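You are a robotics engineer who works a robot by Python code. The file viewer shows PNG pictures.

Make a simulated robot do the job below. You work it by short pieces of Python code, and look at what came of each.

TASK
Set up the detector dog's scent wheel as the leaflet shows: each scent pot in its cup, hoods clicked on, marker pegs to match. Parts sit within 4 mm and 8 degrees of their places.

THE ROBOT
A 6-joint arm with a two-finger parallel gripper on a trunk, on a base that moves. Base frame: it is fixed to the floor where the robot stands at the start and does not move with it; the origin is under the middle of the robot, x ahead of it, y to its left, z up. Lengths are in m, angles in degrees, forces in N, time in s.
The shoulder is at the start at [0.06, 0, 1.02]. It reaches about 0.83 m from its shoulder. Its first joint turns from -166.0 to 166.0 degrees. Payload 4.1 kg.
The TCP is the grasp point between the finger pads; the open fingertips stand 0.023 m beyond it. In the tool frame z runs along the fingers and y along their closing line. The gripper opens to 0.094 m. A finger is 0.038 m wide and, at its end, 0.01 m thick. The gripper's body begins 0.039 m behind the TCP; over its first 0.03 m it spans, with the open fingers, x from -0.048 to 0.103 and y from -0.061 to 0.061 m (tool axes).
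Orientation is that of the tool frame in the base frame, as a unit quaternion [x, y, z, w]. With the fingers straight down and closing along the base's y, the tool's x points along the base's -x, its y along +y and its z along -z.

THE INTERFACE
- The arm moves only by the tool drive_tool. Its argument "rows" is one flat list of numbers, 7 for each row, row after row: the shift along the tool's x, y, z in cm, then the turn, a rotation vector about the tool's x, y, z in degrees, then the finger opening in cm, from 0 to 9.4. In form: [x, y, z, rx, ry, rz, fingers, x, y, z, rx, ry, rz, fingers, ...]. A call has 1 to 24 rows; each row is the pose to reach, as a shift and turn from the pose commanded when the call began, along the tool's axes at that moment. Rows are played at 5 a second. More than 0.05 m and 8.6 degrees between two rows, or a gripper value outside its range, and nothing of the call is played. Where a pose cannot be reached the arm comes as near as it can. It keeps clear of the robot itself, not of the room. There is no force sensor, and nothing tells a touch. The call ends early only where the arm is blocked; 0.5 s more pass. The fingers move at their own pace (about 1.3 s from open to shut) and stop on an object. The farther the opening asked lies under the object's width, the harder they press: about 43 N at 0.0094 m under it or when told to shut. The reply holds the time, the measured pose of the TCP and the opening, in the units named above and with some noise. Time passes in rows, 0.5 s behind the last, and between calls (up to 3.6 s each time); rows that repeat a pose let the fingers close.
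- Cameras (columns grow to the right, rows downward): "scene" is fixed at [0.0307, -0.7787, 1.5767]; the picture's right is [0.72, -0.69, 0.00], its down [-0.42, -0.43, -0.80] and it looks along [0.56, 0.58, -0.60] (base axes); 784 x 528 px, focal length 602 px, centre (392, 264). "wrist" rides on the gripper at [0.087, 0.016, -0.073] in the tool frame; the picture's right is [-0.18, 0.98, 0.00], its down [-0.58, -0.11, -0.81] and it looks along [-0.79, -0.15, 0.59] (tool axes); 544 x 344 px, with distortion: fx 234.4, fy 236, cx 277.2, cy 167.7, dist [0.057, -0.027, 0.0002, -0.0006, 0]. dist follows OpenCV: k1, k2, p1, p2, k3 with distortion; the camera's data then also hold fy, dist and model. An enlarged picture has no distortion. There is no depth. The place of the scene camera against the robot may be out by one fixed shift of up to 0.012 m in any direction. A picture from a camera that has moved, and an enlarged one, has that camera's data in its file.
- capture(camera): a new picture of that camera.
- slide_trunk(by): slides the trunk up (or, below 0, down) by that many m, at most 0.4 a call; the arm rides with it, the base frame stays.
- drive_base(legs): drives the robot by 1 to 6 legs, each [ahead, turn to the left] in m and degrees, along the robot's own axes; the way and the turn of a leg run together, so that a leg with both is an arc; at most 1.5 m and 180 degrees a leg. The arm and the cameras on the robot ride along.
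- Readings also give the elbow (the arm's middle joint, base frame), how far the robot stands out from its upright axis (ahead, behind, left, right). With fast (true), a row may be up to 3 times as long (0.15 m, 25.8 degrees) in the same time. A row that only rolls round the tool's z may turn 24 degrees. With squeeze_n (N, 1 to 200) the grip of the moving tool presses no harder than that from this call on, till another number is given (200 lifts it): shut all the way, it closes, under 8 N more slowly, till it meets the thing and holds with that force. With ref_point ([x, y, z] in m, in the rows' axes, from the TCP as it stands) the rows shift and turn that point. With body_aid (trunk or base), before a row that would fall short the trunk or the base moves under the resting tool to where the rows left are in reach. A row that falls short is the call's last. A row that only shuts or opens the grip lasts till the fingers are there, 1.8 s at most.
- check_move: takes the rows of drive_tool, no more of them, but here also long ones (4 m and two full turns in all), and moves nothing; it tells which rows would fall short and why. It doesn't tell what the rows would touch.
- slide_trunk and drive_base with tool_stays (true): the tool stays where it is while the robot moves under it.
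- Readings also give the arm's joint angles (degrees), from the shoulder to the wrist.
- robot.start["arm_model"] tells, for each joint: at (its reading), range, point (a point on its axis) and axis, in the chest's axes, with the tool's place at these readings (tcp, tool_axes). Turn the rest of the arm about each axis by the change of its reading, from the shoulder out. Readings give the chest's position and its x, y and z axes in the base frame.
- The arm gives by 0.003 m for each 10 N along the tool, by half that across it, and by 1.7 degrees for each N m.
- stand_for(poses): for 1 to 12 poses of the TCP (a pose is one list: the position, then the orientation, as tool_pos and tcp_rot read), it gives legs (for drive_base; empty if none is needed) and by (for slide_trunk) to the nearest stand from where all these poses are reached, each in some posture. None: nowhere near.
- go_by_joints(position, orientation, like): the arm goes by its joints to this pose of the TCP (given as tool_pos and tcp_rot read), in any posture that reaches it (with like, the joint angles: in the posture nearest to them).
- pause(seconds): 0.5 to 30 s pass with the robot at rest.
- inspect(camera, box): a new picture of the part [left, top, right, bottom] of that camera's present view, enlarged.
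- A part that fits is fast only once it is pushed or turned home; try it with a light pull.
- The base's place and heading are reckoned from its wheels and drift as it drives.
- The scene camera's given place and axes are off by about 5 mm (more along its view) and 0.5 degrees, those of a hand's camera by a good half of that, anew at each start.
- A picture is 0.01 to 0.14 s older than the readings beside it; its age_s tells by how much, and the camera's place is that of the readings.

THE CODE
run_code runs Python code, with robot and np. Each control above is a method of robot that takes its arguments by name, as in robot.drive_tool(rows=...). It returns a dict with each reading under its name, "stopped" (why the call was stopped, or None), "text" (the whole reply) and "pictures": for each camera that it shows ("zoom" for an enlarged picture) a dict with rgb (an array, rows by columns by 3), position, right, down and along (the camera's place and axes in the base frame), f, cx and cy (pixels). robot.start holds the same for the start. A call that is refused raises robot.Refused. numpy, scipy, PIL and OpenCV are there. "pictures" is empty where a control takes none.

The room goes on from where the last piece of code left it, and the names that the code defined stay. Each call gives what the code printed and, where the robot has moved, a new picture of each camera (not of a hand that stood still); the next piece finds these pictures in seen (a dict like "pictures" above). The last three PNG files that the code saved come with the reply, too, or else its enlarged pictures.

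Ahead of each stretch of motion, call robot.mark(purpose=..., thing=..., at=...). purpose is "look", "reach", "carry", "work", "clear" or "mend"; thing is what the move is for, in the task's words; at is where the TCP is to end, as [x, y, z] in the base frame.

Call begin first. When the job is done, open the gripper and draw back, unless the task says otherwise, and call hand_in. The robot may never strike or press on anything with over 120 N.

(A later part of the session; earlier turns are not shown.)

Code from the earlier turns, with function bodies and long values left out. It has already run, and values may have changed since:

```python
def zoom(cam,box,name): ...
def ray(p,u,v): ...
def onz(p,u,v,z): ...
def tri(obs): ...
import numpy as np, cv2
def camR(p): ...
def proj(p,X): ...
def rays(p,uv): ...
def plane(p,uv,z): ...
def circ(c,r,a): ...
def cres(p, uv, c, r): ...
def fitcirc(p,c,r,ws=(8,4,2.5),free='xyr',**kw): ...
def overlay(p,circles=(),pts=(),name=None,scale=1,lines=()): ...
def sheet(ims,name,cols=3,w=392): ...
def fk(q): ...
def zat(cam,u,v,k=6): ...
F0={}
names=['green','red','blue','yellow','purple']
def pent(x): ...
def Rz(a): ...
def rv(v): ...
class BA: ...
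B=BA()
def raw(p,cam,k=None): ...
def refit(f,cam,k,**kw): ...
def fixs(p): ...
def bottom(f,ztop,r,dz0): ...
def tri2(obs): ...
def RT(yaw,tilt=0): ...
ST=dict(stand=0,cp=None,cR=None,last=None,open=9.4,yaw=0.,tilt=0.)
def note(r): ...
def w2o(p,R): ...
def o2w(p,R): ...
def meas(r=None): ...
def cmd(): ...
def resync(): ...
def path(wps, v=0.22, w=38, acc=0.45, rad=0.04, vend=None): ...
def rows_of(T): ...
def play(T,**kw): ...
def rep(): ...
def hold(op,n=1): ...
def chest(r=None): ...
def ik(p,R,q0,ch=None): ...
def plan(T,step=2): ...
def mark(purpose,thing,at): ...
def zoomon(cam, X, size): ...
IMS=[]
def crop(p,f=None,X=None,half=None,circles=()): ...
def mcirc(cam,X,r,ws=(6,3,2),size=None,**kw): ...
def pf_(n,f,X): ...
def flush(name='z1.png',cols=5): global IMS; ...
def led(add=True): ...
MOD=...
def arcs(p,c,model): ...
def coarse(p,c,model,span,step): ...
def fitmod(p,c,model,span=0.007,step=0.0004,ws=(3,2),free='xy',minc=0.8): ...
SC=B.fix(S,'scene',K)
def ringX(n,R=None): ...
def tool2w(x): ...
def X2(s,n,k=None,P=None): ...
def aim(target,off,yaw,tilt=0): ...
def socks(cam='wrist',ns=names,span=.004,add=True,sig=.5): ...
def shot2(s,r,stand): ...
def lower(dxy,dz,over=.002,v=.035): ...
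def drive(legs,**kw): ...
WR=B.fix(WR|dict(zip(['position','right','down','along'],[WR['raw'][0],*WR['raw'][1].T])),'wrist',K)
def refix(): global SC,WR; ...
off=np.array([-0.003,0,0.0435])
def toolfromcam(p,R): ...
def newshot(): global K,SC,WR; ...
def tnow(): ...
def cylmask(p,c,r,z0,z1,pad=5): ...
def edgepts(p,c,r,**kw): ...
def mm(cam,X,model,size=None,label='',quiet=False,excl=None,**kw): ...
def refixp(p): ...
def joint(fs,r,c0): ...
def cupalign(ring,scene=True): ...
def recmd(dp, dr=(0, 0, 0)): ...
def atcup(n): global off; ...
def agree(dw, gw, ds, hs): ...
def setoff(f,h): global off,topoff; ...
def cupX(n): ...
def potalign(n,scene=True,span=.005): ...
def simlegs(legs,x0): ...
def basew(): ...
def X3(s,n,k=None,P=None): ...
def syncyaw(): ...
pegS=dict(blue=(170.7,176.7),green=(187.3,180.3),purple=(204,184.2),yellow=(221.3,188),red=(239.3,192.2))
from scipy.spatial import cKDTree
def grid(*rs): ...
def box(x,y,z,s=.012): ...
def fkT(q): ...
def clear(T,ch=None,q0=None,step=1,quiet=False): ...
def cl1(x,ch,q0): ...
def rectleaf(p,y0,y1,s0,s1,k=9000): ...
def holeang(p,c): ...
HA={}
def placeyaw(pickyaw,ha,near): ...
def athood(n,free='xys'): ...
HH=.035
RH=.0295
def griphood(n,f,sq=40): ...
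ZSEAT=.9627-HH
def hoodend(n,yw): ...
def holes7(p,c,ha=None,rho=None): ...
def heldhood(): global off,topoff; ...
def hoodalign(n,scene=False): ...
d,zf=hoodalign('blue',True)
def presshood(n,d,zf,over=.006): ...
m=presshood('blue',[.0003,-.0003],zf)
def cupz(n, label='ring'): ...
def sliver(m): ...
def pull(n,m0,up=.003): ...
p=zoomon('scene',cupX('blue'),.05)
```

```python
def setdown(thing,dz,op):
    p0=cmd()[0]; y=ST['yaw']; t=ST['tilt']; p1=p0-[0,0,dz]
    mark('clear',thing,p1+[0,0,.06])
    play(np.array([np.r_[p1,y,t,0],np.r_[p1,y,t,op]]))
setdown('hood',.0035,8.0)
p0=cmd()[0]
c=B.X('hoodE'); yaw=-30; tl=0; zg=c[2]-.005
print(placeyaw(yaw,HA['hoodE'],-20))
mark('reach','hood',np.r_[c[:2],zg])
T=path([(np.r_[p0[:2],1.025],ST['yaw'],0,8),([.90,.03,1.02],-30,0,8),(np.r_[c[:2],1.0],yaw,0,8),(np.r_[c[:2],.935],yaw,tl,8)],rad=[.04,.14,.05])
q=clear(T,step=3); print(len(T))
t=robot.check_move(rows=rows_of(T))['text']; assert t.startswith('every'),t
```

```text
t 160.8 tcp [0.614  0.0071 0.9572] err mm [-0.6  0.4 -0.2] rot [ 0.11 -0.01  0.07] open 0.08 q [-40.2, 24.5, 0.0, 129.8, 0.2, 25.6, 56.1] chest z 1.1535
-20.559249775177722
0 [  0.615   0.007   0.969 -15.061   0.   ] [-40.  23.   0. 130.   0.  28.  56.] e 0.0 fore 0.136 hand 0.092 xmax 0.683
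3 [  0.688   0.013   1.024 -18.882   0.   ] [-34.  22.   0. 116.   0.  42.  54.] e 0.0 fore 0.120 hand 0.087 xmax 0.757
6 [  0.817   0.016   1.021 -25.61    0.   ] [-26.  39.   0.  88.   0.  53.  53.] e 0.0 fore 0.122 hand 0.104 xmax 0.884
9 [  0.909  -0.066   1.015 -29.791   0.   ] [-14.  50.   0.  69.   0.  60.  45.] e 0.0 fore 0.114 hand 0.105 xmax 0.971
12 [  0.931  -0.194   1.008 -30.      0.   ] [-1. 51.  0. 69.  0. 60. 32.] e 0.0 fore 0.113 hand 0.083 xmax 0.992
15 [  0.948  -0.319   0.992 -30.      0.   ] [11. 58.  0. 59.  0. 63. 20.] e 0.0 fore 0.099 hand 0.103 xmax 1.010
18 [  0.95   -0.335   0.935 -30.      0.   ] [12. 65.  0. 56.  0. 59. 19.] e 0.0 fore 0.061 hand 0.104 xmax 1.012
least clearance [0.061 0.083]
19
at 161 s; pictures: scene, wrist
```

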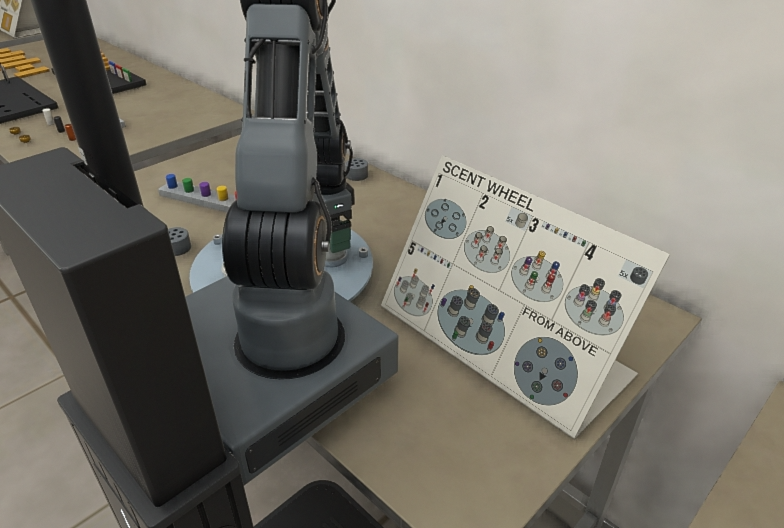

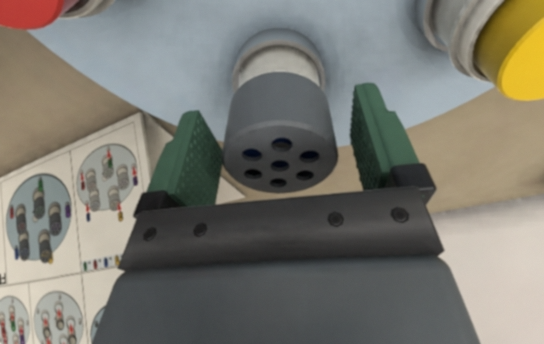

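```python
yaw=-12
T=path([(np.r_[p0[:2],1.025],ST['yaw'],0,8),([.93,.04,1.015],-14,0,8),(np.r_[c[0]-.005,c[1],1.0],yaw,0,8),(np.r_[c[:2],.935],yaw,tl,8)],rad=[.04,.14,.05])
q=clear(T,step=3); print(len(T))
t=robot.check_move(rows=rows_of(T))['text']; assert t.startswith('every'),t
play(T)
f=athood('hoodE'); flush()
```

```text
0 [  0.615   0.007   0.968 -15.061   0.   ] [-40.  23.   0. 130.   0.  28.  56.] e 0.0 fore 0.136 hand 0.092 xmax 0.683
3 [  0.685   0.014   1.023 -14.824   0.   ] [-34.  22.   0. 116.   0.  41.  50.] e 0.0 fore 0.122 hand 0.089 xmax 0.754
6 [  0.812   0.027   1.019 -14.391   0.   ] [-27.  40.   0.  87.   0.  53.  43.] e 0.0 fore 0.127 hand 0.112 xmax 0.879
9 [  0.92   -0.028   1.013 -13.687   0.   ] [-18.  55.   0.  61.   0.  64.  32.] e 0.0 fore 0.117 hand 0.135 xmax 0.980
12 [  0.938  -0.154   1.007 -12.966   0.   ] [-5. 53.  0. 65.  0. 62. 19.] e 0.0 fore 0.112 hand 0.079 xmax 0.994
15 [  0.943  -0.282   1.002 -12.285   0.   ] [ 7. 55.  0. 63.  0. 62.  6.] e 0.0 fore 0.108 hand 0.084 xmax 0.998
18 [  0.95   -0.335   0.943 -12.      0.   ] [12. 64.  0. 57.  0. 60.  1.] e 0.0 fore 0.066 hand 0.099 xmax 1.006
19 [  0.95   -0.335   0.935 -12.      0.   ] [12. 65.  0. 56.  0. 59.  1.] e 0.0 fore 0.061 hand 0.098 xmax 1.007
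least clearance [0.061 0.079]
20
t 165.2 tcp [ 0.9502 -0.3353  0.9327] err mm [ 0.  -0.2 -2.3] rot [ 0.1  -0.13  0.13] open 0.08 q [12.1, 64.6, 0.0, 56.5, 0.1, 58.8, 0.7] chest z 1.1535
shot 51 tcp [ 0.9505 -0.3341  0.9344] err mm [ 0.3  1.  -0.6] rot [ 0.04 -0.05  0.19]
hoodE wrist [ 0.9519 -0.3356  0.8853] d mm [ 1.7 -0.6  0. ] scale 1.0 rms 0.43 116 129
holes 22.131222786595483
hoodE wrist [ 0.9519 -0.3356  0.8853] d mm [-0.1 -0.   0. ] scale 1.0171 rms 0.26 89 89
at 165 s; pictures: scene, wrist, z1.png
```

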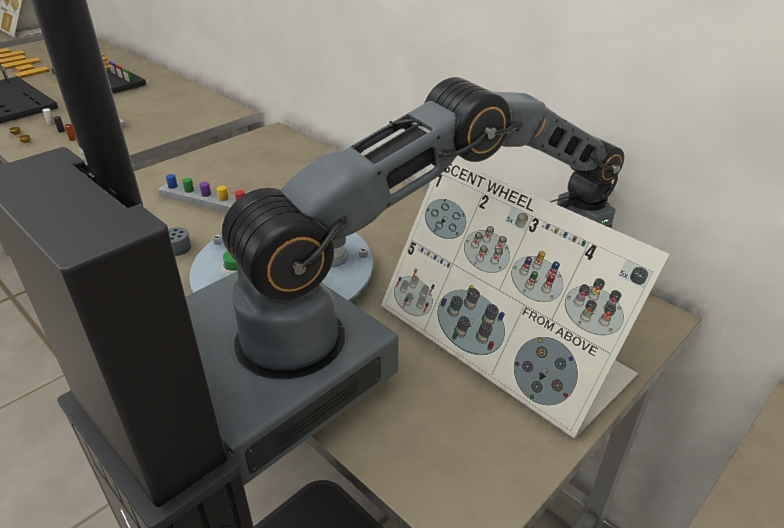

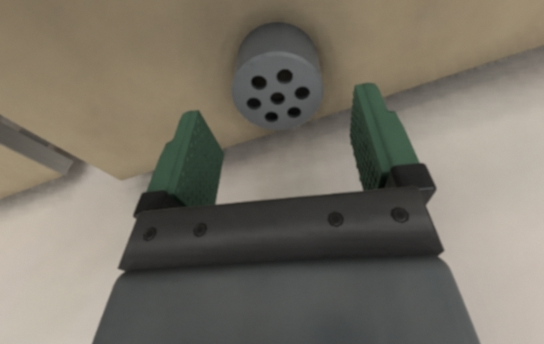

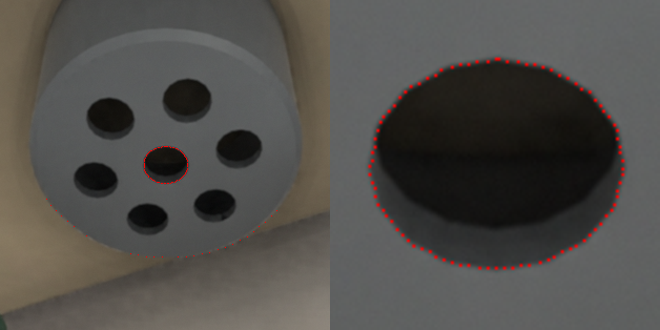

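```python
def griphood(n,f,sq=40,dz=-.004):
    global topoff
    p0=cmd()[0]; e=tnow()[0]-p0
    m=holes7(zoomon('wrist',f['c'],.03),f['c'],rho=.016)[0]; print('hood at',m)
    play(path([(np.r_[m[:2]-e[:2],m[2]+dz-e[2]],ST['yaw'],ST['tilt'],7.8)],v=.09))
    play(hold(0),squeeze_n=sq)
    newshot(); topoff=np.array([0,0,dz])
    g=mm('wrist',tool2w(topoff)[0],'hole',label='held',span=.004,quiet=True); tp,tR=tnow(); topoff=tR.T@(g['c']-tp)
    heldhood(); off[1]=0; topoff[1]=0; IMS.clear()
griphood('hoodE',f)
yw2=placeyaw(yaw,HA['hoodE'],-5); print(yw2)
end=hoodend('purple',yw2)
mark('carry','hood',end)
p0=cmd()[0]
T=path([(np.r_[p0[:2],1.005],yaw,0,0),([.92,.05,1.02],-10,0,0),(np.r_[end[:2],1.035],yw2,0,0),(end+[0,0,.036],yw2,0,0)],rad=[.06,.14,.04],v=.235,acc=.5,vend=(.07,.01))
clear(T,step=4); print(len(T)); assert len(T)<=24; t=robot.check_move(rows=rows_of(T))['text']; assert t.startswith('every'),t
play(T)
d,zf=hoodalign('purple')
```

```text
hood at [ 0.9511 -0.3353  0.8864]
t 166.8 tcp [ 0.9499 -0.3357  0.8826] err mm [-0.9  0.5 -0.4] rot [ 0.11 -0.01  0.13] open 0.0929 q [12.2, 71.3, 0.0, 53.0, 0.0, 55.7, 0.6] chest z 1.1535
t 168.1 tcp [ 0.95   -0.3357  0.8823] err mm [-0.8  0.5 -0.7] rot [ 0.11 -0.01  0.13] open 0.0573 q [12.2, 71.3, 0.0, 52.9, 0.0, 55.7, 0.6] chest z 1.1535
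shot 52 tcp [ 0.9506 -0.3362  0.8824] err mm [-0.2  0.1 -0.6] rot [0.02 0.04 0.08]
hood top [ 0.9502 -0.3361  0.8859] in tool [ 0.0004 -0.     -0.0034] sd 0.01 holes 22.0
-2.6861921599097762
0 [  0.951  -0.336   0.895 -12.      0.   ] [12. 70.  0. 54. -0. 57.  1.] e 0.0 fore 0.036 hand 0.094 xmax 1.008
4 [  0.945  -0.26    1.008 -11.604   0.   ] [ 5. 54.  0. 63. -0. 63.  8.] e 0.0 fore 0.113 hand 0.083 xmax 1.000
8 [  0.93   -0.08    1.015 -10.671   0.   ] [-13.  54.   0.  63.  -0.  64.  24.] e 0.0 fore 0.116 hand 0.103 xmax 0.988
12 [ 0.837  0.065  1.023 -8.572  0.   ] [-30.  46.   0.  75.  -0.  59.  39.] e 0.0 fore 0.163 hand 0.152 xmax 0.903
16 [ 0.664  0.114  1.029 -5.536  0.   ] [-46.  29.   0. 104.  -0.  47.  53.] e 0.0 fore 0.220 hand 0.192 xmax 0.734
20 [ 0.505  0.154  1.022 -2.767  0.   ] [-67.  22.   0. 117.  -0.  41.  71.] e 0.0 fore 0.328 hand 0.277 xmax 0.569
22 [ 0.5    0.155  0.995 -2.686  0.   ] [-68.  26.   0. 117.  -0.  37.  72.] e 0.0 fore 0.323 hand 0.274 xmax 0.564
least clearance [0.036 0.077]
23
t 173.2 tcp [0.4991 0.155  0.9942] err mm [-0.9 -0.5 -1.1] rot [-0.   -0.11  0.12] open 0.0573 q [-68.2, 25.5, 0.0, 117.6, -0.1, 36.9, 71.7] chest z 1.1535
shot 53 tcp [0.4989 0.1547 0.9943] err mm [-1.2 -0.7 -0.9] rot [ 0.01 -0.08  0.21]
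hood top [0.4984 0.1548 0.9978] in tool [ 0.0005  0.     -0.0035] sd 0.03 holes 31.4
foot wrist [0.498  0.1548 0.9628] d mm [-0.4  0.   0. ] scale 1.0 rms 0.61 27 30
cup wrist [0.5005 0.1553 0.9353] d mm [ 0.9 -0.1  0. ] scale 1.0 rms 0.43 79 88
wrist says move [  2.5   0.5 -27.5]
at 173 s; pictures: scene, wrist, z1.png
```

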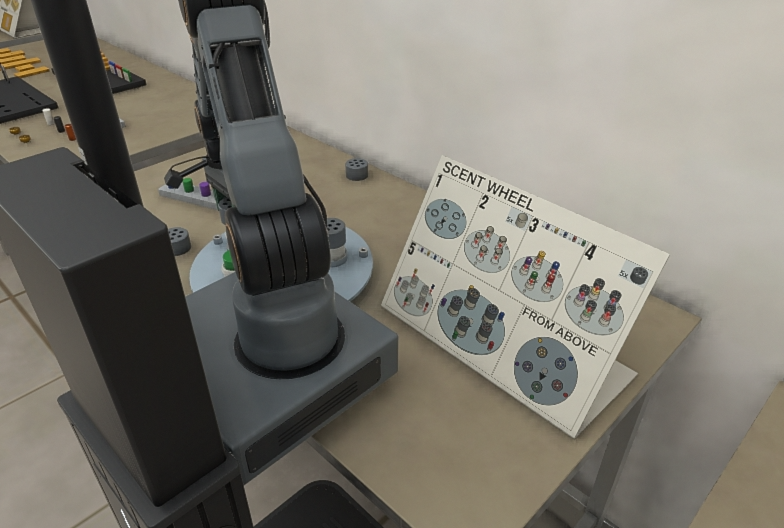

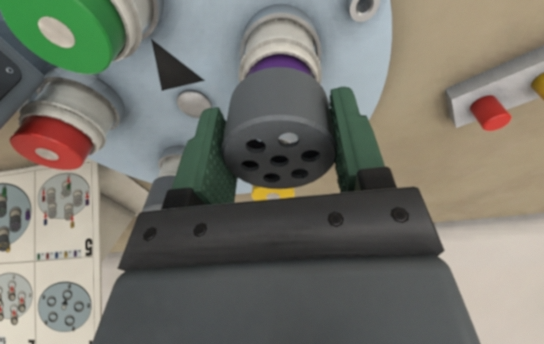

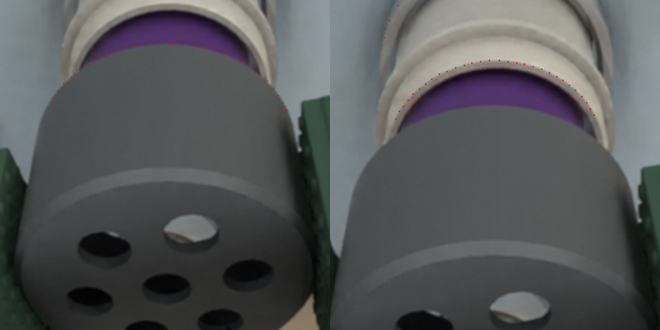

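```python
m=presshood('purple',[.0021,.0005],zf)
assert m[2]<.9645, m
m1=pull('purple',m,up=.0035)
```

```text
t 175.1 tcp [0.5007 0.1556 0.9601] err mm [-1.4 -0.4  6. ] rot [-0.11  0.    0.12] open 0.0573 q [-67.8, 31.0, 0.0, 116.8, 0.0, 32.3, 71.3] chest z 1.1527
shot 54 tcp [0.5007 0.1567 0.9595] err mm [-1.4  0.7  5.3] rot [-0.07 -0.09  0.13]
hood top [0.5003 0.1567 0.963 ] in tool [ 0.0004 -0.     -0.0035] sd 0.02 holes 31.4
t 176.0 tcp [0.5001 0.1568 0.9612] err mm [-2.   0.8 -1.8] rot [-0.11  0.    0.12] open 0.0573 q [-67.9, 30.4, 0.0, 117.1, 0.0, 32.5, 71.4] chest z 1.1525
shot 55 tcp [0.5    0.1566 0.96  ] err mm [-2.1  0.7 -3. ] rot [ 0.04 -0.01  0.18]
hood top [0.4997 0.1566 0.9634] in tool [ 0.0003 -0.     -0.0034] sd 0.01 holes 31.4
rose mm 0.4
at 176 s; pictures: scene, wrist, z2.png
```

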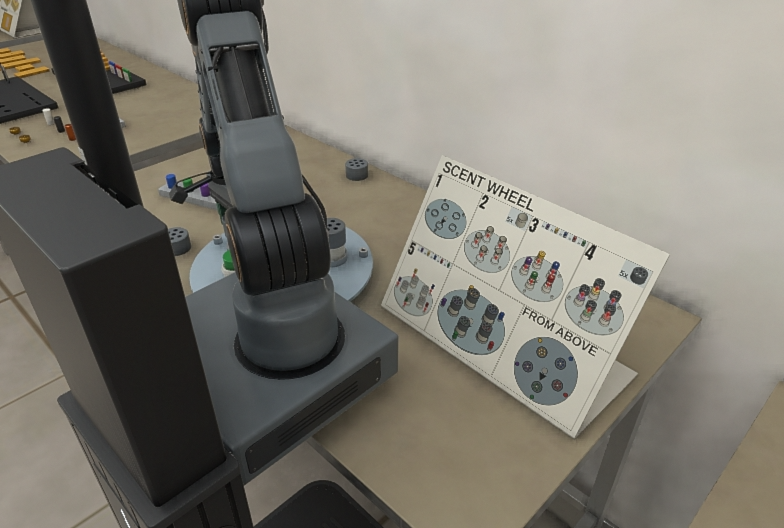

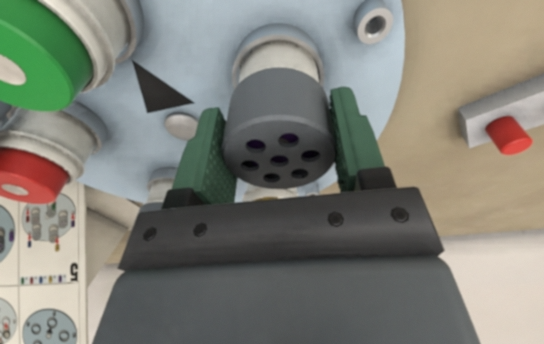

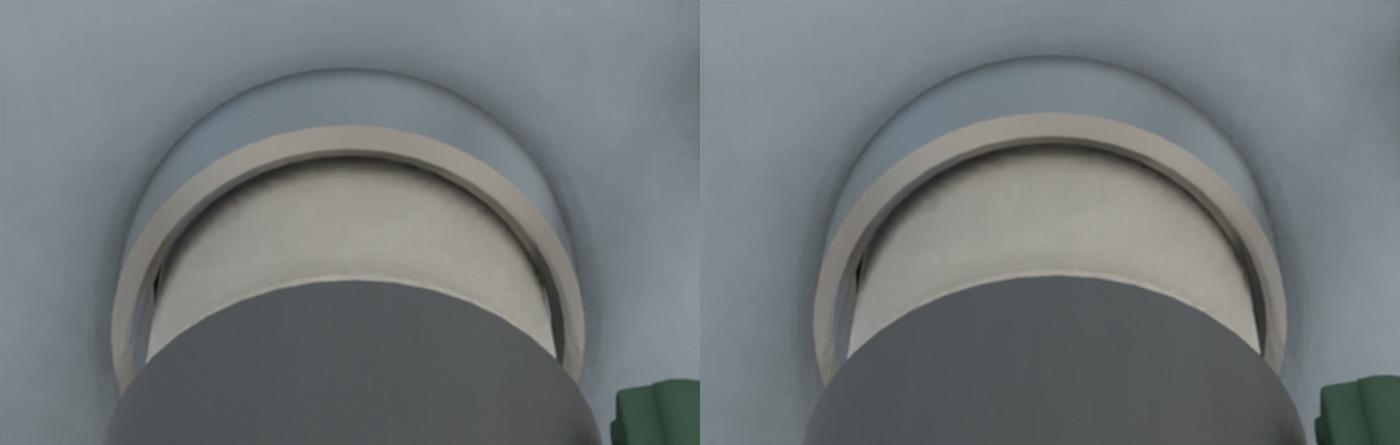

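```python
setdown('hood',.0035,8.0)
p0=cmd()[0]
c=B.X('hoodA'); yaw=20; tl=0
mark('reach','hood',c-[0,0,.004])
T=path([(np.r_[p0[:2],1.02],ST['yaw'],0,8),(np.r_[c[:2],1.01],yaw,0,8),(np.r_[c[:2],.935],yaw,tl,8)],rad=[.04,.05])
t=robot.check_move(rows=rows_of(T))['text']; assert t.startswith('every'),t
play(T)
f=athood('hoodA'); flush()
def griphood(n,f,sq=40,dz=-.005):
    global topoff
    p0=cmd()[0]; e=tnow()[0]-p0
    m=holes7(zoomon('wrist',f['c'],.03),f['c'],rho=.016)[0]; print('hood at',m)
    assert np.linalg.norm(m-B.X(n))<.012
    play(path([(np.r_[m[:2]-e[:2],m[2]+dz-e[2]],ST['yaw'],ST['tilt'],ST['open'])],v=.09))
    play(hold(0),squeeze_n=sq)
    newshot(); topoff=np.array([0,0,dz])
    g=mm('wrist',tool2w(topoff)[0],'hole',label='held',span=.004,quiet=True); tp,tR=tnow(); topoff=tR.T@(g['c']-tp)
    heldhood(); off[1]=0; topoff[1]=0; IMS.clear()
griphood('hoodA',f)
yw2=placeyaw(yaw,HA['hoodA'],5); print(yw2)
end=hoodend('green',yw2)
mark('carry','hood',end)
p0=cmd()[0]
T=path([(np.r_[p0[:2],1.02],yaw,0,0),(np.r_[end[:2],1.03],yw2,0,0),(end+[0,0,.036],yw2,0,0)],rad=[.06,.04],v=.2,vend=(.07,.01))
plan(T,4); t=robot.check_move(rows=rows_of(T))['text']; assert t.startswith('every'),t
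play(T)
d,zf=hoodalign('green')
```

```text
t 176.8 tcp [0.5021 0.1567 0.9576] err mm [-0.   0.7 -1.9] rot [-0.11  0.    0.12] open 0.0801 q [-67.8, 31.1, 0.0, 116.8, 0.0, 32.2, 71.3] chest z 1.1527
t 179.1 tcp [0.4266 0.3069 0.9334] err mm [-0.3  0.1 -1.6] rot [ 0.04 -0.23 -0.01] open 0.0801 q [-81.5, 50.7, 0.0, 84.0, -0.3, 45.2, 62.8] chest z 1.1527
shot 56 tcp [0.4267 0.3074 0.934 ] err mm [-0.2  0.6 -1. ] rot [ 0.06 -0.18 -0.08]
hoodA wrist [0.4281 0.3073 0.8853] d mm [1.2 0.4 0. ] scale 1.0 rms 0.37 105 129
holes -11.006105022357318
hoodA wrist [0.4281 0.3073 0.8853] d mm [-0. -0.  0.] scale 1.009 rms 0.26 89 89
hood at [0.428  0.3073 0.8854]
t 180.4 tcp [0.4284 0.3068 0.8813] err mm [ 0.2  0.1 -0.2] rot [-0.07 -0.25 -0.12] open 0.0801 q [-81.4, 57.5, 0.0, 82.0, -0.3, 40.5, 62.7] chest z 1.1527
t 181.8 tcp [0.4287 0.3069 0.8811] err mm [ 0.5  0.2 -0.4] rot [ 0.04 -0.23 -0.12] open 0.058 q [-81.3, 57.5, 0.0, 81.9, -0.3, 40.5, 62.7] chest z 1.1527
shot 57 tcp [0.4274 0.3079 0.8814] err mm [-0.8  1.2 -0. ] rot [ 0.16 -0.19 -0.11]
hood top [0.4276 0.308  0.8861] in tool [-0.0002 -0.     -0.0047] sd 0.02 holes 48.9
2.4511356490430245
0 [ 0.428  0.307  0.891 20.     0.     0.   ] [-81.  56.   0.  83.   0.  41.  62.] 0.0
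4 [ 0.429  0.276  1.016 17.795  0.     0.   ] [-81.  37.   0.  93.   0.  50.  64.] 0.0
8 [0.433 0.127 1.027 7.156 0.    0.   ] [-77.  15.   0. 127.   0.  38.  70.] 0.0
12 [0.434 0.061 0.994 2.451 0.    0.   ] [-73.  12.   0. 140.   0.  28.  72.] 0.0
t 184.8 tcp [0.4351 0.0606 0.9939] err mm [ 0.9  0.1 -0.1] rot [-0.34 -0.01  0.14] open 0.058 q [-73.5, 11.9, 0.0, 140.2, -0.3, 28.3, 72.2] chest z 1.1527
shot 58 tcp [0.433  0.0611 0.9922] err mm [-1.2  0.6 -1.8] rot [-0.3   0.1   0.14]
hood top [0.4334 0.0611 0.9967] in tool [-0.0004 -0.0001 -0.0045] sd 0.06 holes 31.9
foot wrist [0.4327 0.0611 0.9617] d mm [-0.7  0.1  0. ] scale 1.0 rms 0.42 29 30
cup wrist [0.4329 0.0619 0.9353] d mm [-1.4  1.3  0. ] scale 1.0 rms 0.48 71 81
wrist says move [  0.1   0.8 -26.4]
at 185 s; pictures: scene, wrist, z1.png
```

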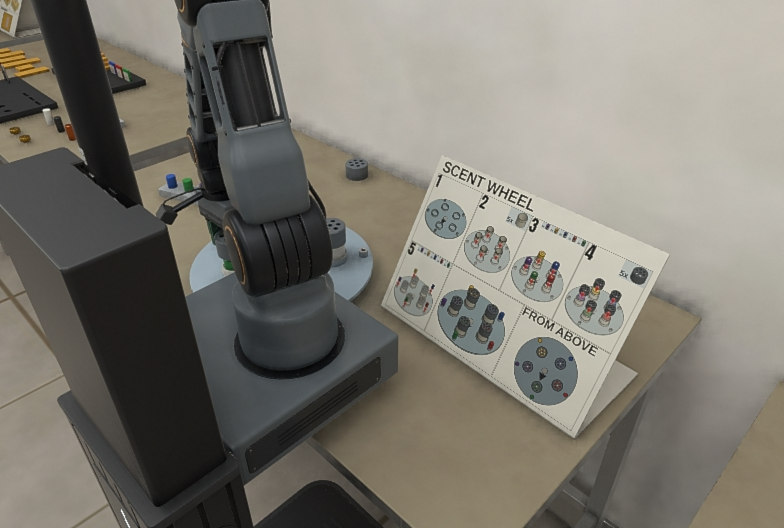

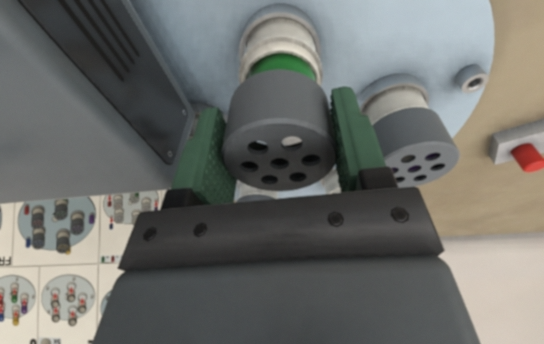

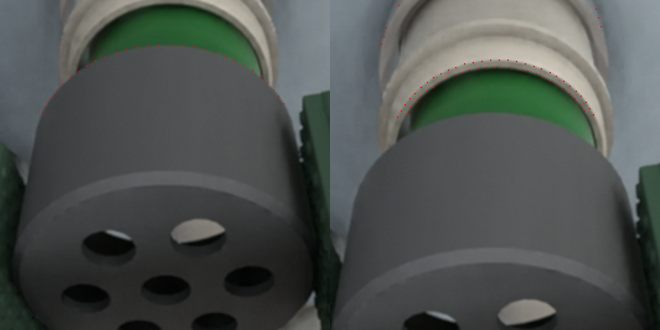

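```python
m=presshood('green',[-.0002,.0008],zf,over=.007)
assert m[2]<.9645, m
m1=pull('green',m,up=.0045)
```

```text
t 186.8 tcp [0.436  0.0611 0.959 ] err mm [ 2.  -0.2  6. ] rot [ 0.12 -0.11  0.14] open 0.058 q [-73.6, 19.0, 0.0, 140.1, -0.6, 20.9, 72.5] chest z 1.1542
shot 59 tcp [0.4347 0.0612 0.9581] err mm [ 0.8 -0.2  5.1] rot [-0.03 -0.28  0.03]
hood top [0.4348 0.0612 0.9629] in tool [-0.0001 -0.     -0.0047] sd 0.02 holes 31.6
t 187.4 tcp [0.435  0.0623 0.9604] err mm [ 1.   1.  -2.2] rot [ 0.   -0.11  0.14] open 0.058 q [-73.7, 18.2, 0.0, 140.2, -0.7, 21.5, 72.7] chest z 1.1539
shot 60 tcp [0.4343 0.0612 0.9609] err mm [ 0.3 -0.2 -1.7] rot [-0.07 -0.25  0.11]
hood top [0.4344 0.0612 0.9656] in tool [-0.0001 -0.     -0.0047] sd 0.01 holes 31.7
rose mm 2.8
at 187 s; pictures: scene, wrist, z2.png
```

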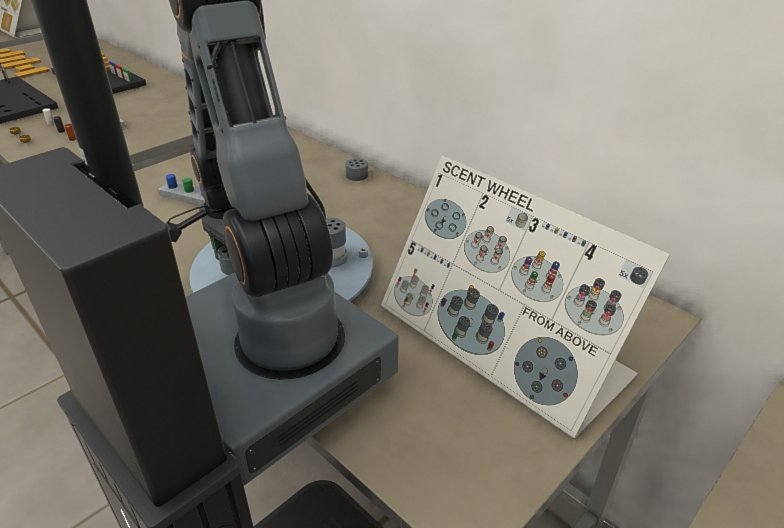

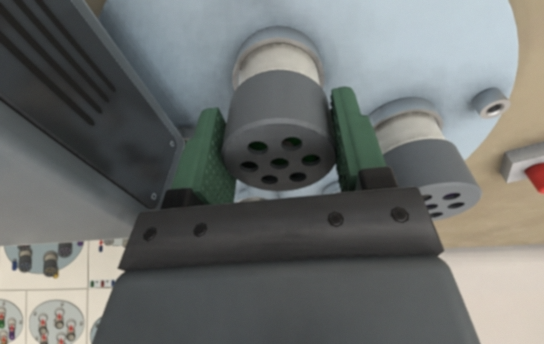

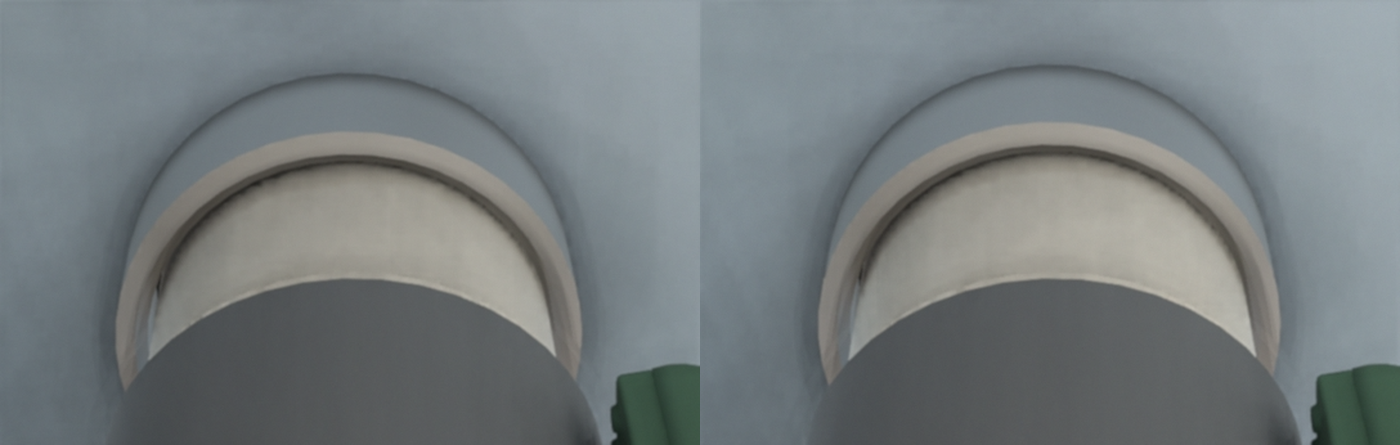

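```python
setdown('hood',.0045,8.0)
p0=cmd()[0]
play(path([(np.r_[p0[:2],1.035],ST['yaw'],0,8),([.64,.02,1.04],0,0,8)],rad=.04))
def rectpts(x0,x1,y0,y1,r=0):
    P=np.vstack([np.c_[np.linspace(x0+r,x1-r,25),np.full(25,y)] for y in (y0,y1)]+[np.c_[np.full(25,x),np.linspace(y0+r,y1-r,25)] for x in (x0,x1)])
    if r: P=np.vstack([P]+[np.c_[cx+r*np.cos(a),cy+r*np.sin(a)] for (cx,cy,a0) in [(x1-r,y1-r,0),(x0+r,y1-r,90),(x0+r,y0+r,180),(x1-r,y0+r,270)] for a in [np.radians(a0+np.linspace(0,90,6))]])
    return P
BASEP=rectpts(-.257,.257,-.27,.274,.03); PLAT=rectpts(-.105,.177,-.118,.118); COL=rectpts(-.257,-.10,-.14,.14)
LEGS=np.vstack([rectpts(.375,.41,-.563,-.527),rectpts(.35,.385,.64,.676)])
def checkbase(legs):
    b0=basew(); P=simlegs(legs,b0); hand=(Rz(-np.radians(b0[2]))@(cmd()[0]-np.r_[b0[:2],0]))[:2]; res=[];Hn=[]
    for x in P:
        R=Rz(np.radians(x[2]))[:2,:2]; b,pl,co=[Q@R.T+x[:2] for Q in (BASEP,PLAT,COL)]
        res.append([cKDTree(LEGS).query(b)[0].min(),min(np.linalg.norm(pl-cupX(n)[:2],axis=1).min() for n in names)-.03,.31-co[:,0].max(),b[:,0].max(),b[:,0].min()]); Hn.append(R@hand+x[:2])
    res=np.array(res); print('start',b0,'end',P[-1]); 
    for i in range(len(legs)): s_=res[i*30:i*30+31]; print(i,P[i*30+30].round(3),'legs %.3f hoods %.3f column %.3f basex %.3f..%.3f'%(*s_[:,:3].min(0),s_[:,4].min(),s_[:,3].max()),'hand',Hn[i*30+30].round(2))
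    return P
legs=[[-0.19,0],[-0.07,82],[0.44,0],[0.11,-83],[0.05,0]]
P=checkbase(legs)
```

```text
t 188.5 tcp [0.4338 0.0625 0.9563] err mm [-0.2  1.2 -1.8] rot [-0.22 -0.23  0.25] open 0.0798 q [-73.8, 19.1, 0.0, 140.1, -0.7, 20.8, 72.9] chest z 1.1542
t 190.7 tcp [0.6414 0.0205 1.0399] err mm [ 1.4  0.5 -0.1] rot [-0.23 -0.    0.18] open 0.0798 q [-39.0, 15.6, 0.0, 122.5, -0.2, 42.0, 40.1] chest z 1.1542
start [ 0.2974 -0.2202  1.1658] end [0.2374 0.2367 0.1658]
0 [ 0.107 -0.224  1.166] legs 0.038 hoods 0.045 column 0.110 basex -0.154..0.559 hand [0.45 0.02]
1 [ 0.06  -0.267 83.166] legs 0.047 hoods 0.193 column 0.123 basex -0.292..0.435 hand [-0.13  0.11]
2 [ 0.112  0.17  83.166] legs 0.074 hoods 0.185 column 0.071 basex -0.239..0.407 hand [-0.08  0.54]
3 [0.187 0.237 0.166] legs 0.084 hoods 0.061 column 0.071 basex -0.235..0.498 hand [0.53 0.47]
4 [0.237 0.237 0.166] legs 0.129 hoods 0.032 column 0.172 basex -0.070..0.495 hand [0.58 0.47]
at 191 s; pictures: scene, wrist
```

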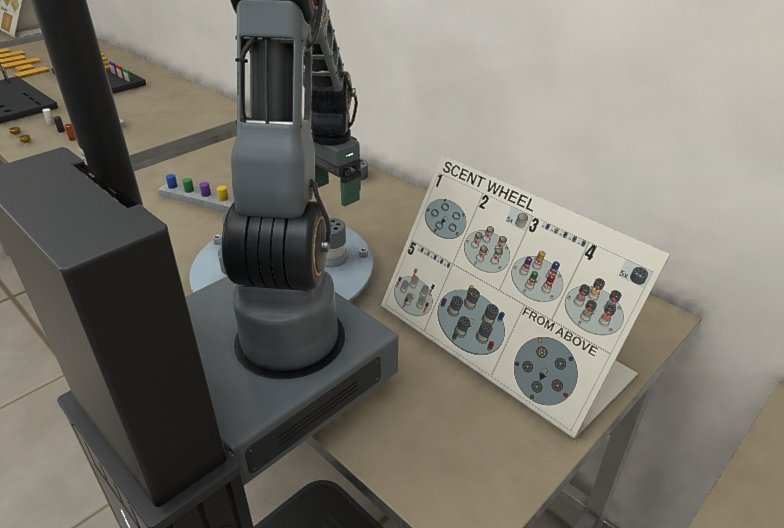

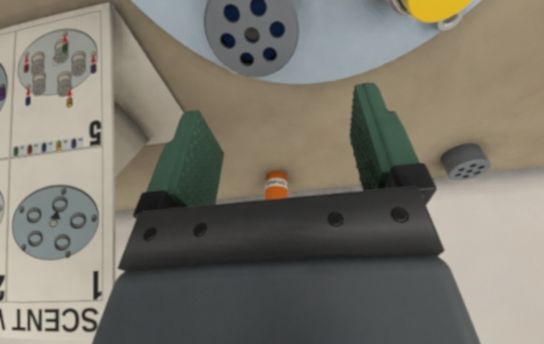

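```python
legs=[[-0.21,0],[-0.07,82],[0.455,0],[0.11,-83],[0.07,0]]
P=checkbase(legs)
mark('reach','hood',B.X('hoodB')-[0,0,.005])
r=drive(legs)
if r['stopped']: resync()
newshot()
```

```text
start [ 0.2974 -0.2202  1.1658] end [0.2392 0.2513 0.1658]
0 [ 0.087 -0.225  1.166] legs 0.038 hoods 0.045 column 0.110 basex -0.174..0.559 hand [0.43 0.02]
1 [ 0.04  -0.268 83.166] legs 0.057 hoods 0.207 column 0.143 basex -0.312..0.415 hand [-0.15  0.11]
2 [ 0.094  0.184 83.166] legs 0.094 hoods 0.205 column 0.089 basex -0.259..0.389 hand [-0.1   0.56]
3 [0.169 0.251 0.166] legs 0.076 hoods 0.084 column 0.089 basex -0.253..0.479 hand [0.52 0.49]
4 [0.239 0.251 0.166] legs 0.114 hoods 0.045 column 0.170 basex -0.089..0.497 hand [0.59 0.49]
{'t': 202.4, 'stopped': None, 'robot x, y, heading': [0.2348, 0.2531, -0.5], 'tool_pos': [0.5824, 0.4864, 1.04], 'chest position': [0.2324, 0.2567, 1.1536]}
t 202.4 tcp [0.5763 0.4907 1.04  ] err mm [-1.8  3.1  0. ] rot [-0.23  0.    0.18] open 0.0798 q [-39.1, 15.7, 0.0, 122.5, -0.3, 41.9, 40.2] chest z 1.1536
shot 61 tcp [0.5754 0.4903 1.0405] err mm [-2.8  2.7  0.5] rot [-0.26 -0.04  0.12]
at 202 s; pictures: scene, wrist
```

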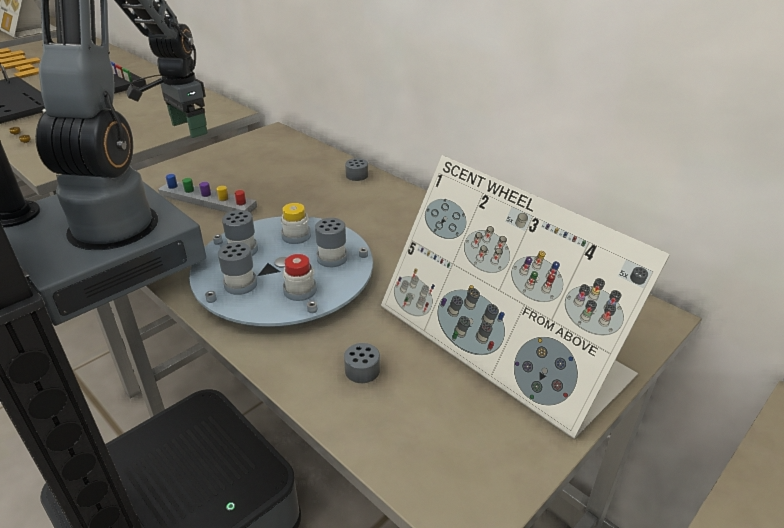

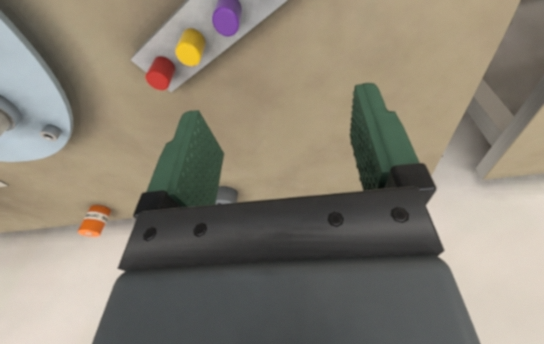

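```python
syncyaw()
led(); B.solve(); refix()
socks(ns=['yellow'],span=.008); B.solve(); refix(); B.show('stand4'); print(basew())
for n in ['green','red','blue','yellow']: mm('scene',B.X('sock_'+n),'sock',label=n,span=.004,size=.015)
def hoodcheck(n):
    X=np.r_[cupX(n)[:2],.9628]; p=zoomon('scene',X-[0,0,.02],.05); m,r,sd,ang=holes7(p,X)
    az=np.degrees(np.arctan2(*(p['position']-X)[1::-1])); g=fitcirc(p,m-[0,0,HH],RH,ws=(4,2),free='z',arc=(az-70,az+70),n=40)
    print(n,'top off mm (at z .9628)',((m-X)*1e3).round(1),'holes',round(ang%60,1),'foot z',g['c'][2].round(4)); IMS.append(crop(p,X=X-[0,0,.03],half=170))
for n in ['green','blue','purple']: hoodcheck(n)
flush()
for n,uv in pegS.items():
    X=plane(SC,uv,.898)[0]; f=mm('scene',X,[(0,.0095,0,359)],label=n,span=.004,free='xys',size=.03,minc=.5)
    F0['peg_'+n]=f
flush('z2.png')
```

```text
led off px [45.8 -4.6] area 23
rms 0.19 bad []
yellow wrist [0.6558 0.1575 0.8993] d mm [-4.2 -3.4  0. ] scale 0.9988 rms 0.2 88 89
rms 0.19 bad []
stand4 [ 0.0092 -0.0014  0.0016] +- [0.0017 0.0016 0.0044]
[ 0.2437  0.2512 -0.4056]
green scene [0.3714 0.0591 0.8993] d mm [0.  0.1 0. ] scale 1.0 rms 0.27 85 88
red scene [ 0.4864 -0.0912  0.8993] d mm [-0. -0.  0.] scale 1.0 rms 0.22 88 89
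blue scene [ 0.6648 -0.0283  0.8993] d mm [-0.  -0.1  0. ] scale 1.0 rms 0.25 88 89
yellow scene [0.6576 0.1652 0.8993] d mm [-2.4  4.3  0. ] scale 1.0 rms 0.55 30 41
green top off mm (at z .9628) [ 0.1  1.2 -0. ] holes 31.6 foot z 0.9269
blue top off mm (at z .9628) [ 0.8  0.8 -0. ] holes 31.4 foot z 0.9269
purple top off mm (at z .9628) [ 0.8  1.1 -0. ] holes 31.4 foot z 0.9269
blue scene [0.5382 0.5315 0.898 ] d mm [1.6 5.4 0. ] scale 1.0346 rms 0.49 61 68
green scene [0.5574 0.4854 0.898 ] d mm [0.9 3.6 0. ] scale 1.0205 rms 0.45 72 84
purple scene [0.577  0.4395 0.898 ] d mm [1.6 2.5 0. ] scale 1.0095 rms 0.35 78 84
yellow scene [0.596  0.3934 0.898 ] d mm [0.9 0.8 0. ] scale 1.06 rms 0.51 77 82
red scene [0.6151 0.3467 0.898 ] d mm [0.5 0.4 0. ] scale 1.0585 rms 0.35 63 81
at 202 s; pictures: z1.png, z2.png
```

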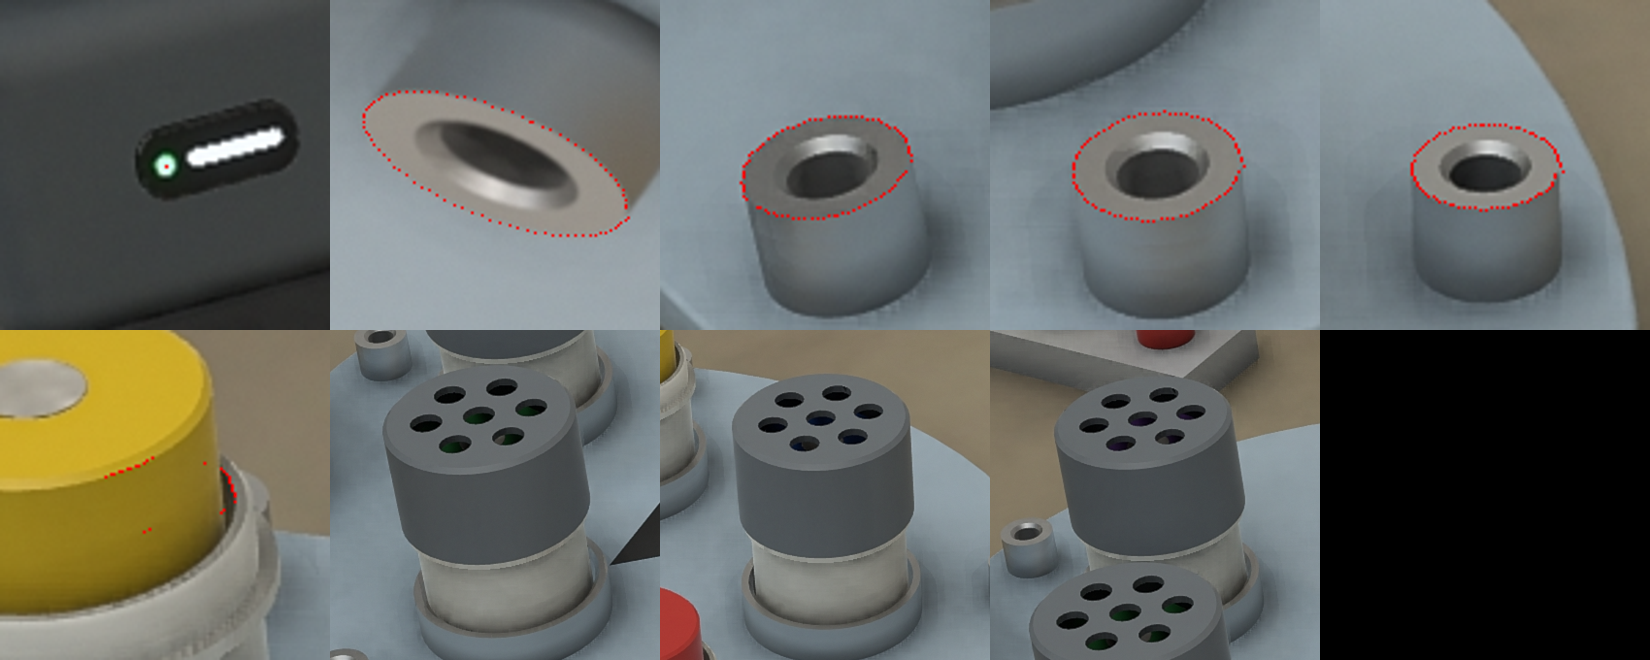

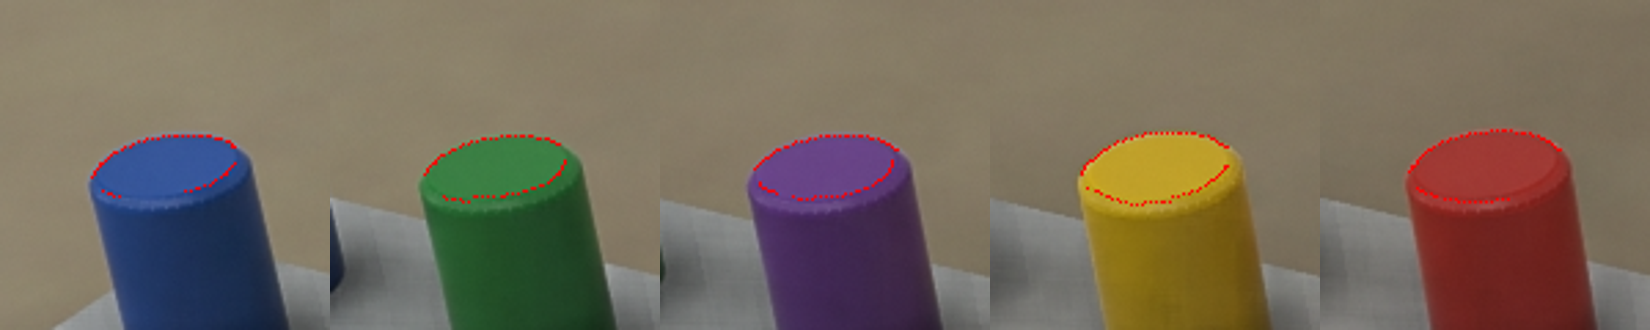

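```python
MOD['peg']=[(0,.0096,110,250),(-.0015,.011,-85,85),(-.030,.011,-75,75),(0,.0096,-80,80)]
for n in pegS:
    f=mm('scene',F0['peg_'+n]['c'],'peg',label=n,span=.003,free='xys',size=.035,minc=.5); B.lm('peg_'+n,f['c'],'z_peg'); B.seef(f,'peg_'+n,1.0)
for n in ['red','yellow','purple']:
    f=mm('wrist',B.X('peg_'+n),'peg',label=n,span=.006,free='xys',size=.035,minc=.5); B.seef(f,'peg_'+n,1.5)
B.solve(); refix(); B.show('z_peg',*['peg_'+n for n in pegS]); flush(cols=4)
c=B.X('hoodB'); yaw=0; tl=0
print(placeyaw(yaw,HA['hoodB'],-30))
recmd([-2.3,2.9,0])
T=path([(np.r_[c[:2]-[.015,-.008],.99],yaw,0,8),(np.r_[c[:2],.935],yaw,tl,8)],rad=[.06])
plan(T,3); plan([np.r_[c[:2],.88,yaw,0,8]]); print(robot.check_move(rows=rows_of(T))['text'])
```

```text
blue scene [0.5384 0.5317 0.898 ] d mm [0.2 0.1 0. ] scale 1.0016 rms 0.33 139 150
green scene [0.5576 0.4855 0.898 ] d mm [0.2 0.1 0. ] scale 1.0003 rms 0.31 136 150
purple scene [0.5769 0.4395 0.898 ] d mm [-0.  -0.1  0. ] scale 1.0021 rms 0.28 144 153
yellow scene [0.5961 0.3934 0.898 ] d mm [0.2 0.1 0. ] scale 1.0075 rms 0.44 136 150
red scene [0.6154 0.3472 0.898 ] d mm [0.3 0.5 0. ] scale 1.0 rms 0.38 133 151
red wrist [0.6164 0.348  0.898 ] d mm [1.  0.8 0. ] scale 1.0105 rms 0.57 120 137
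yellow wrist [0.5968 0.3944 0.898 ] d mm [0.6 0.9 0. ] scale 0.9934 rms 0.71 100 116
purple wrist [0.5792 0.4406 0.898 ] d mm [2.3 1.2 0. ] scale 1.0007 rms 0.62 69 94
rms 0.23 bad []
z_peg [0.8978] +- [0.0007]
peg_blue [0.5384 0.5319] +- [0.0013 0.0016]
peg_green [0.5577 0.4857] +- [0.0013 0.0015]
peg_purple [0.5776 0.44  ] +- [0.0012 0.0011]
peg_yellow [0.5961 0.3936] +- [0.0011 0.001 ]
peg_red [0.6156 0.3475] +- [0.001 0.001]
-31.73466195908741
0 [ 0.598  0.479  1.039 -1.557  0.     8.   ] [-38.  16.   0. 122.   0.  42.  39.] 0.0
3 [ 0.69   0.426  1.024 -1.097  0.     8.   ] [-24.  26.   0. 111.   0.  44.  25.] 0.0
6 [ 0.798  0.364  1.008 -0.563  0.     8.   ] [-13.  40.   0.  90.   0.  50.  13.] 0.0
9 [ 0.901  0.304  0.981 -0.062  0.     8.   ] [-5. 59.  0. 58.  0. 62.  5.] 0.0
12 [0.926 0.29  0.935 0.    0.    8.   ] [-4. 70.  0. 45.  0. 64.  3.] 0.0
0 [0.926 0.29  0.88  0.    0.    8.   ] [-4. 78.  0. 41.  0. 61.  3.] 0.0
every row is in reach
at 202 s; pictures: scene, wrist, z1.png
```

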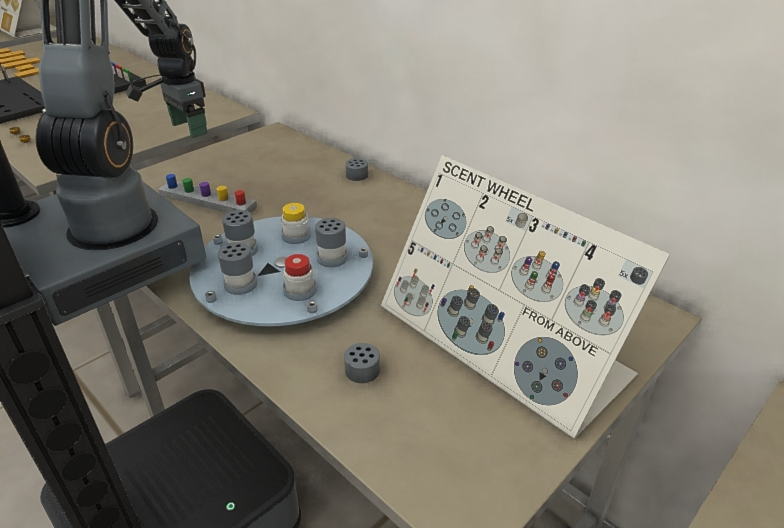

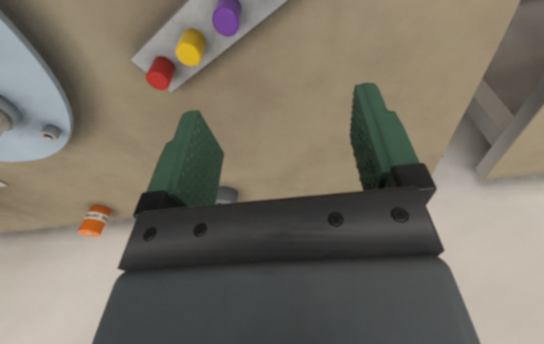

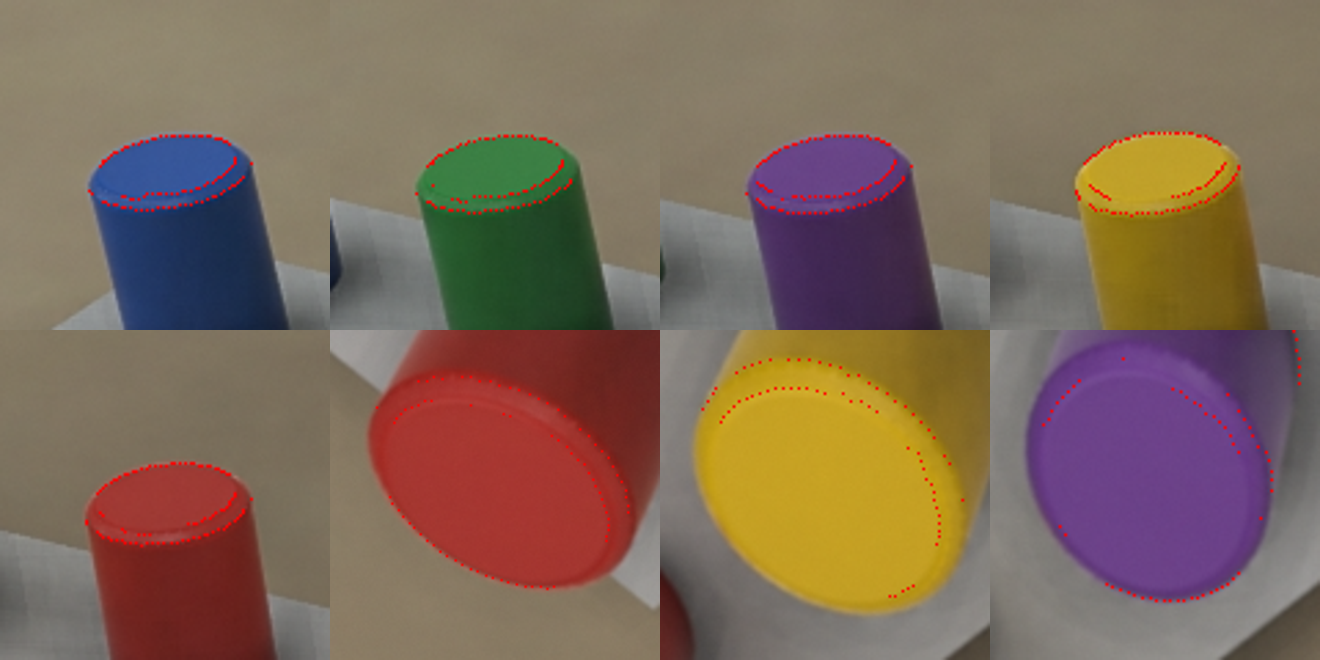

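```python
HH=.0358; ZSEAT=.9631-HH
play(T)
f=athood('hoodB'); flush()
griphood('hoodB',f)
yw2=placeyaw(yaw,HA['hoodB'],-30); print(yw2)
end=hoodend('yellow',yw2)
mark('carry','hood',end)
p0=cmd()[0]
T=path([(np.r_[p0[:2]-[.005,0],1.01],yaw,0,0),(np.r_[end[:2],1.035],yw2,0,0),(end+[0,0,.036],yw2,0,0)],rad=[.06,.04],v=.2,vend=(.07,.01))
t=robot.check_move(rows=rows_of(T))['text']; assert t.startswith('every'),t
play(T)
d,zf=hoodalign('yellow',True)
```

```text
t 205.3 tcp [0.9269 0.2901 0.9354] err mm [1.  0.1 0.4] rot [-0.23  0.11 -0.21] open 0.0798 q [-3.8, 70.7, 0.0, 44.3, -0.3, 65.2, 3.9] chest z 1.1527
shot 62 tcp [0.9279 0.2894 0.9344] err mm [ 2.  -0.6 -0.6] rot [-0.29  0.13 -0.13]
hoodB wrist [0.9265 0.2893 0.8853] d mm [ 0.6 -0.8  0. ] scale 1.0 rms 0.46 108 117
holes 3.3448310816402507
hoodB wrist [0.9265 0.2893 0.8853] d mm [-0.  0.  0.] scale 1.0001 rms 0.24 89 89
hood at [0.9272 0.2892 0.8843]
t 206.8 tcp [0.9265 0.2896 0.8802] err mm [ 1.2 -0.2  0.3] rot [-0.23 -0.   -0.21] open 0.0798 q [-3.8, 77.4, 0.0, 41.1, -0.3, 61.7, 3.9] chest z 1.1527
t 208.1 tcp [0.927  0.2897 0.8802] err mm [ 1.7 -0.1  0.3] rot [-0.34  0.11  0.24] open 0.0578 q [-3.8, 77.5, 0.0, 40.8, -0.3, 61.9, 3.5] chest z 1.1527
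shot 63 tcp [0.9256 0.2899 0.8797] err mm [ 0.3  0.1 -0.2] rot [-0.29  0.2   0.26]
hood top [0.9261 0.2899 0.8848] in tool [-0.0004 -0.     -0.0051] sd 0.01 holes 3.6
-31.899800454954544
t 211.6 tcp [0.6109 0.1216 0.9943] err mm [ 1.3 -1.4  0.3] rot [-0.03 -0.11  0.35] open 0.0578 q [22.6, 17.4, 0.0, 131.1, -0.1, 31.3, 8.9] chest z 1.1527
shot 64 tcp [0.6103 0.1229 0.9943] err mm [ 0.6 -0.1  0.4] rot [-0.11 -0.29  0.28]
hood top [0.6102 0.123  0.9999] in tool [ 0.0001  0.0001 -0.0055] sd 0.09 holes 31.5
foot wrist [0.6107 0.1228 0.9641] d mm [ 0.5 -0.2  0. ] scale 1.0 rms 0.45 28 29
cup wrist [0.6108 0.1229 0.9353] d mm [0.7 0.2 0. ] scale 1.0 rms 0.41 90 91
wrist says move [  0.1   0.1 -28.8]
foot scene [0.6096 0.1224 0.9641] d mm [-0.4 -0.2  0. ] scale 1.0 rms 0.5 37 40
scene says move [  0.5   0.3 -28.8]
at 212 s; pictures: scene, wrist, z1.png
```

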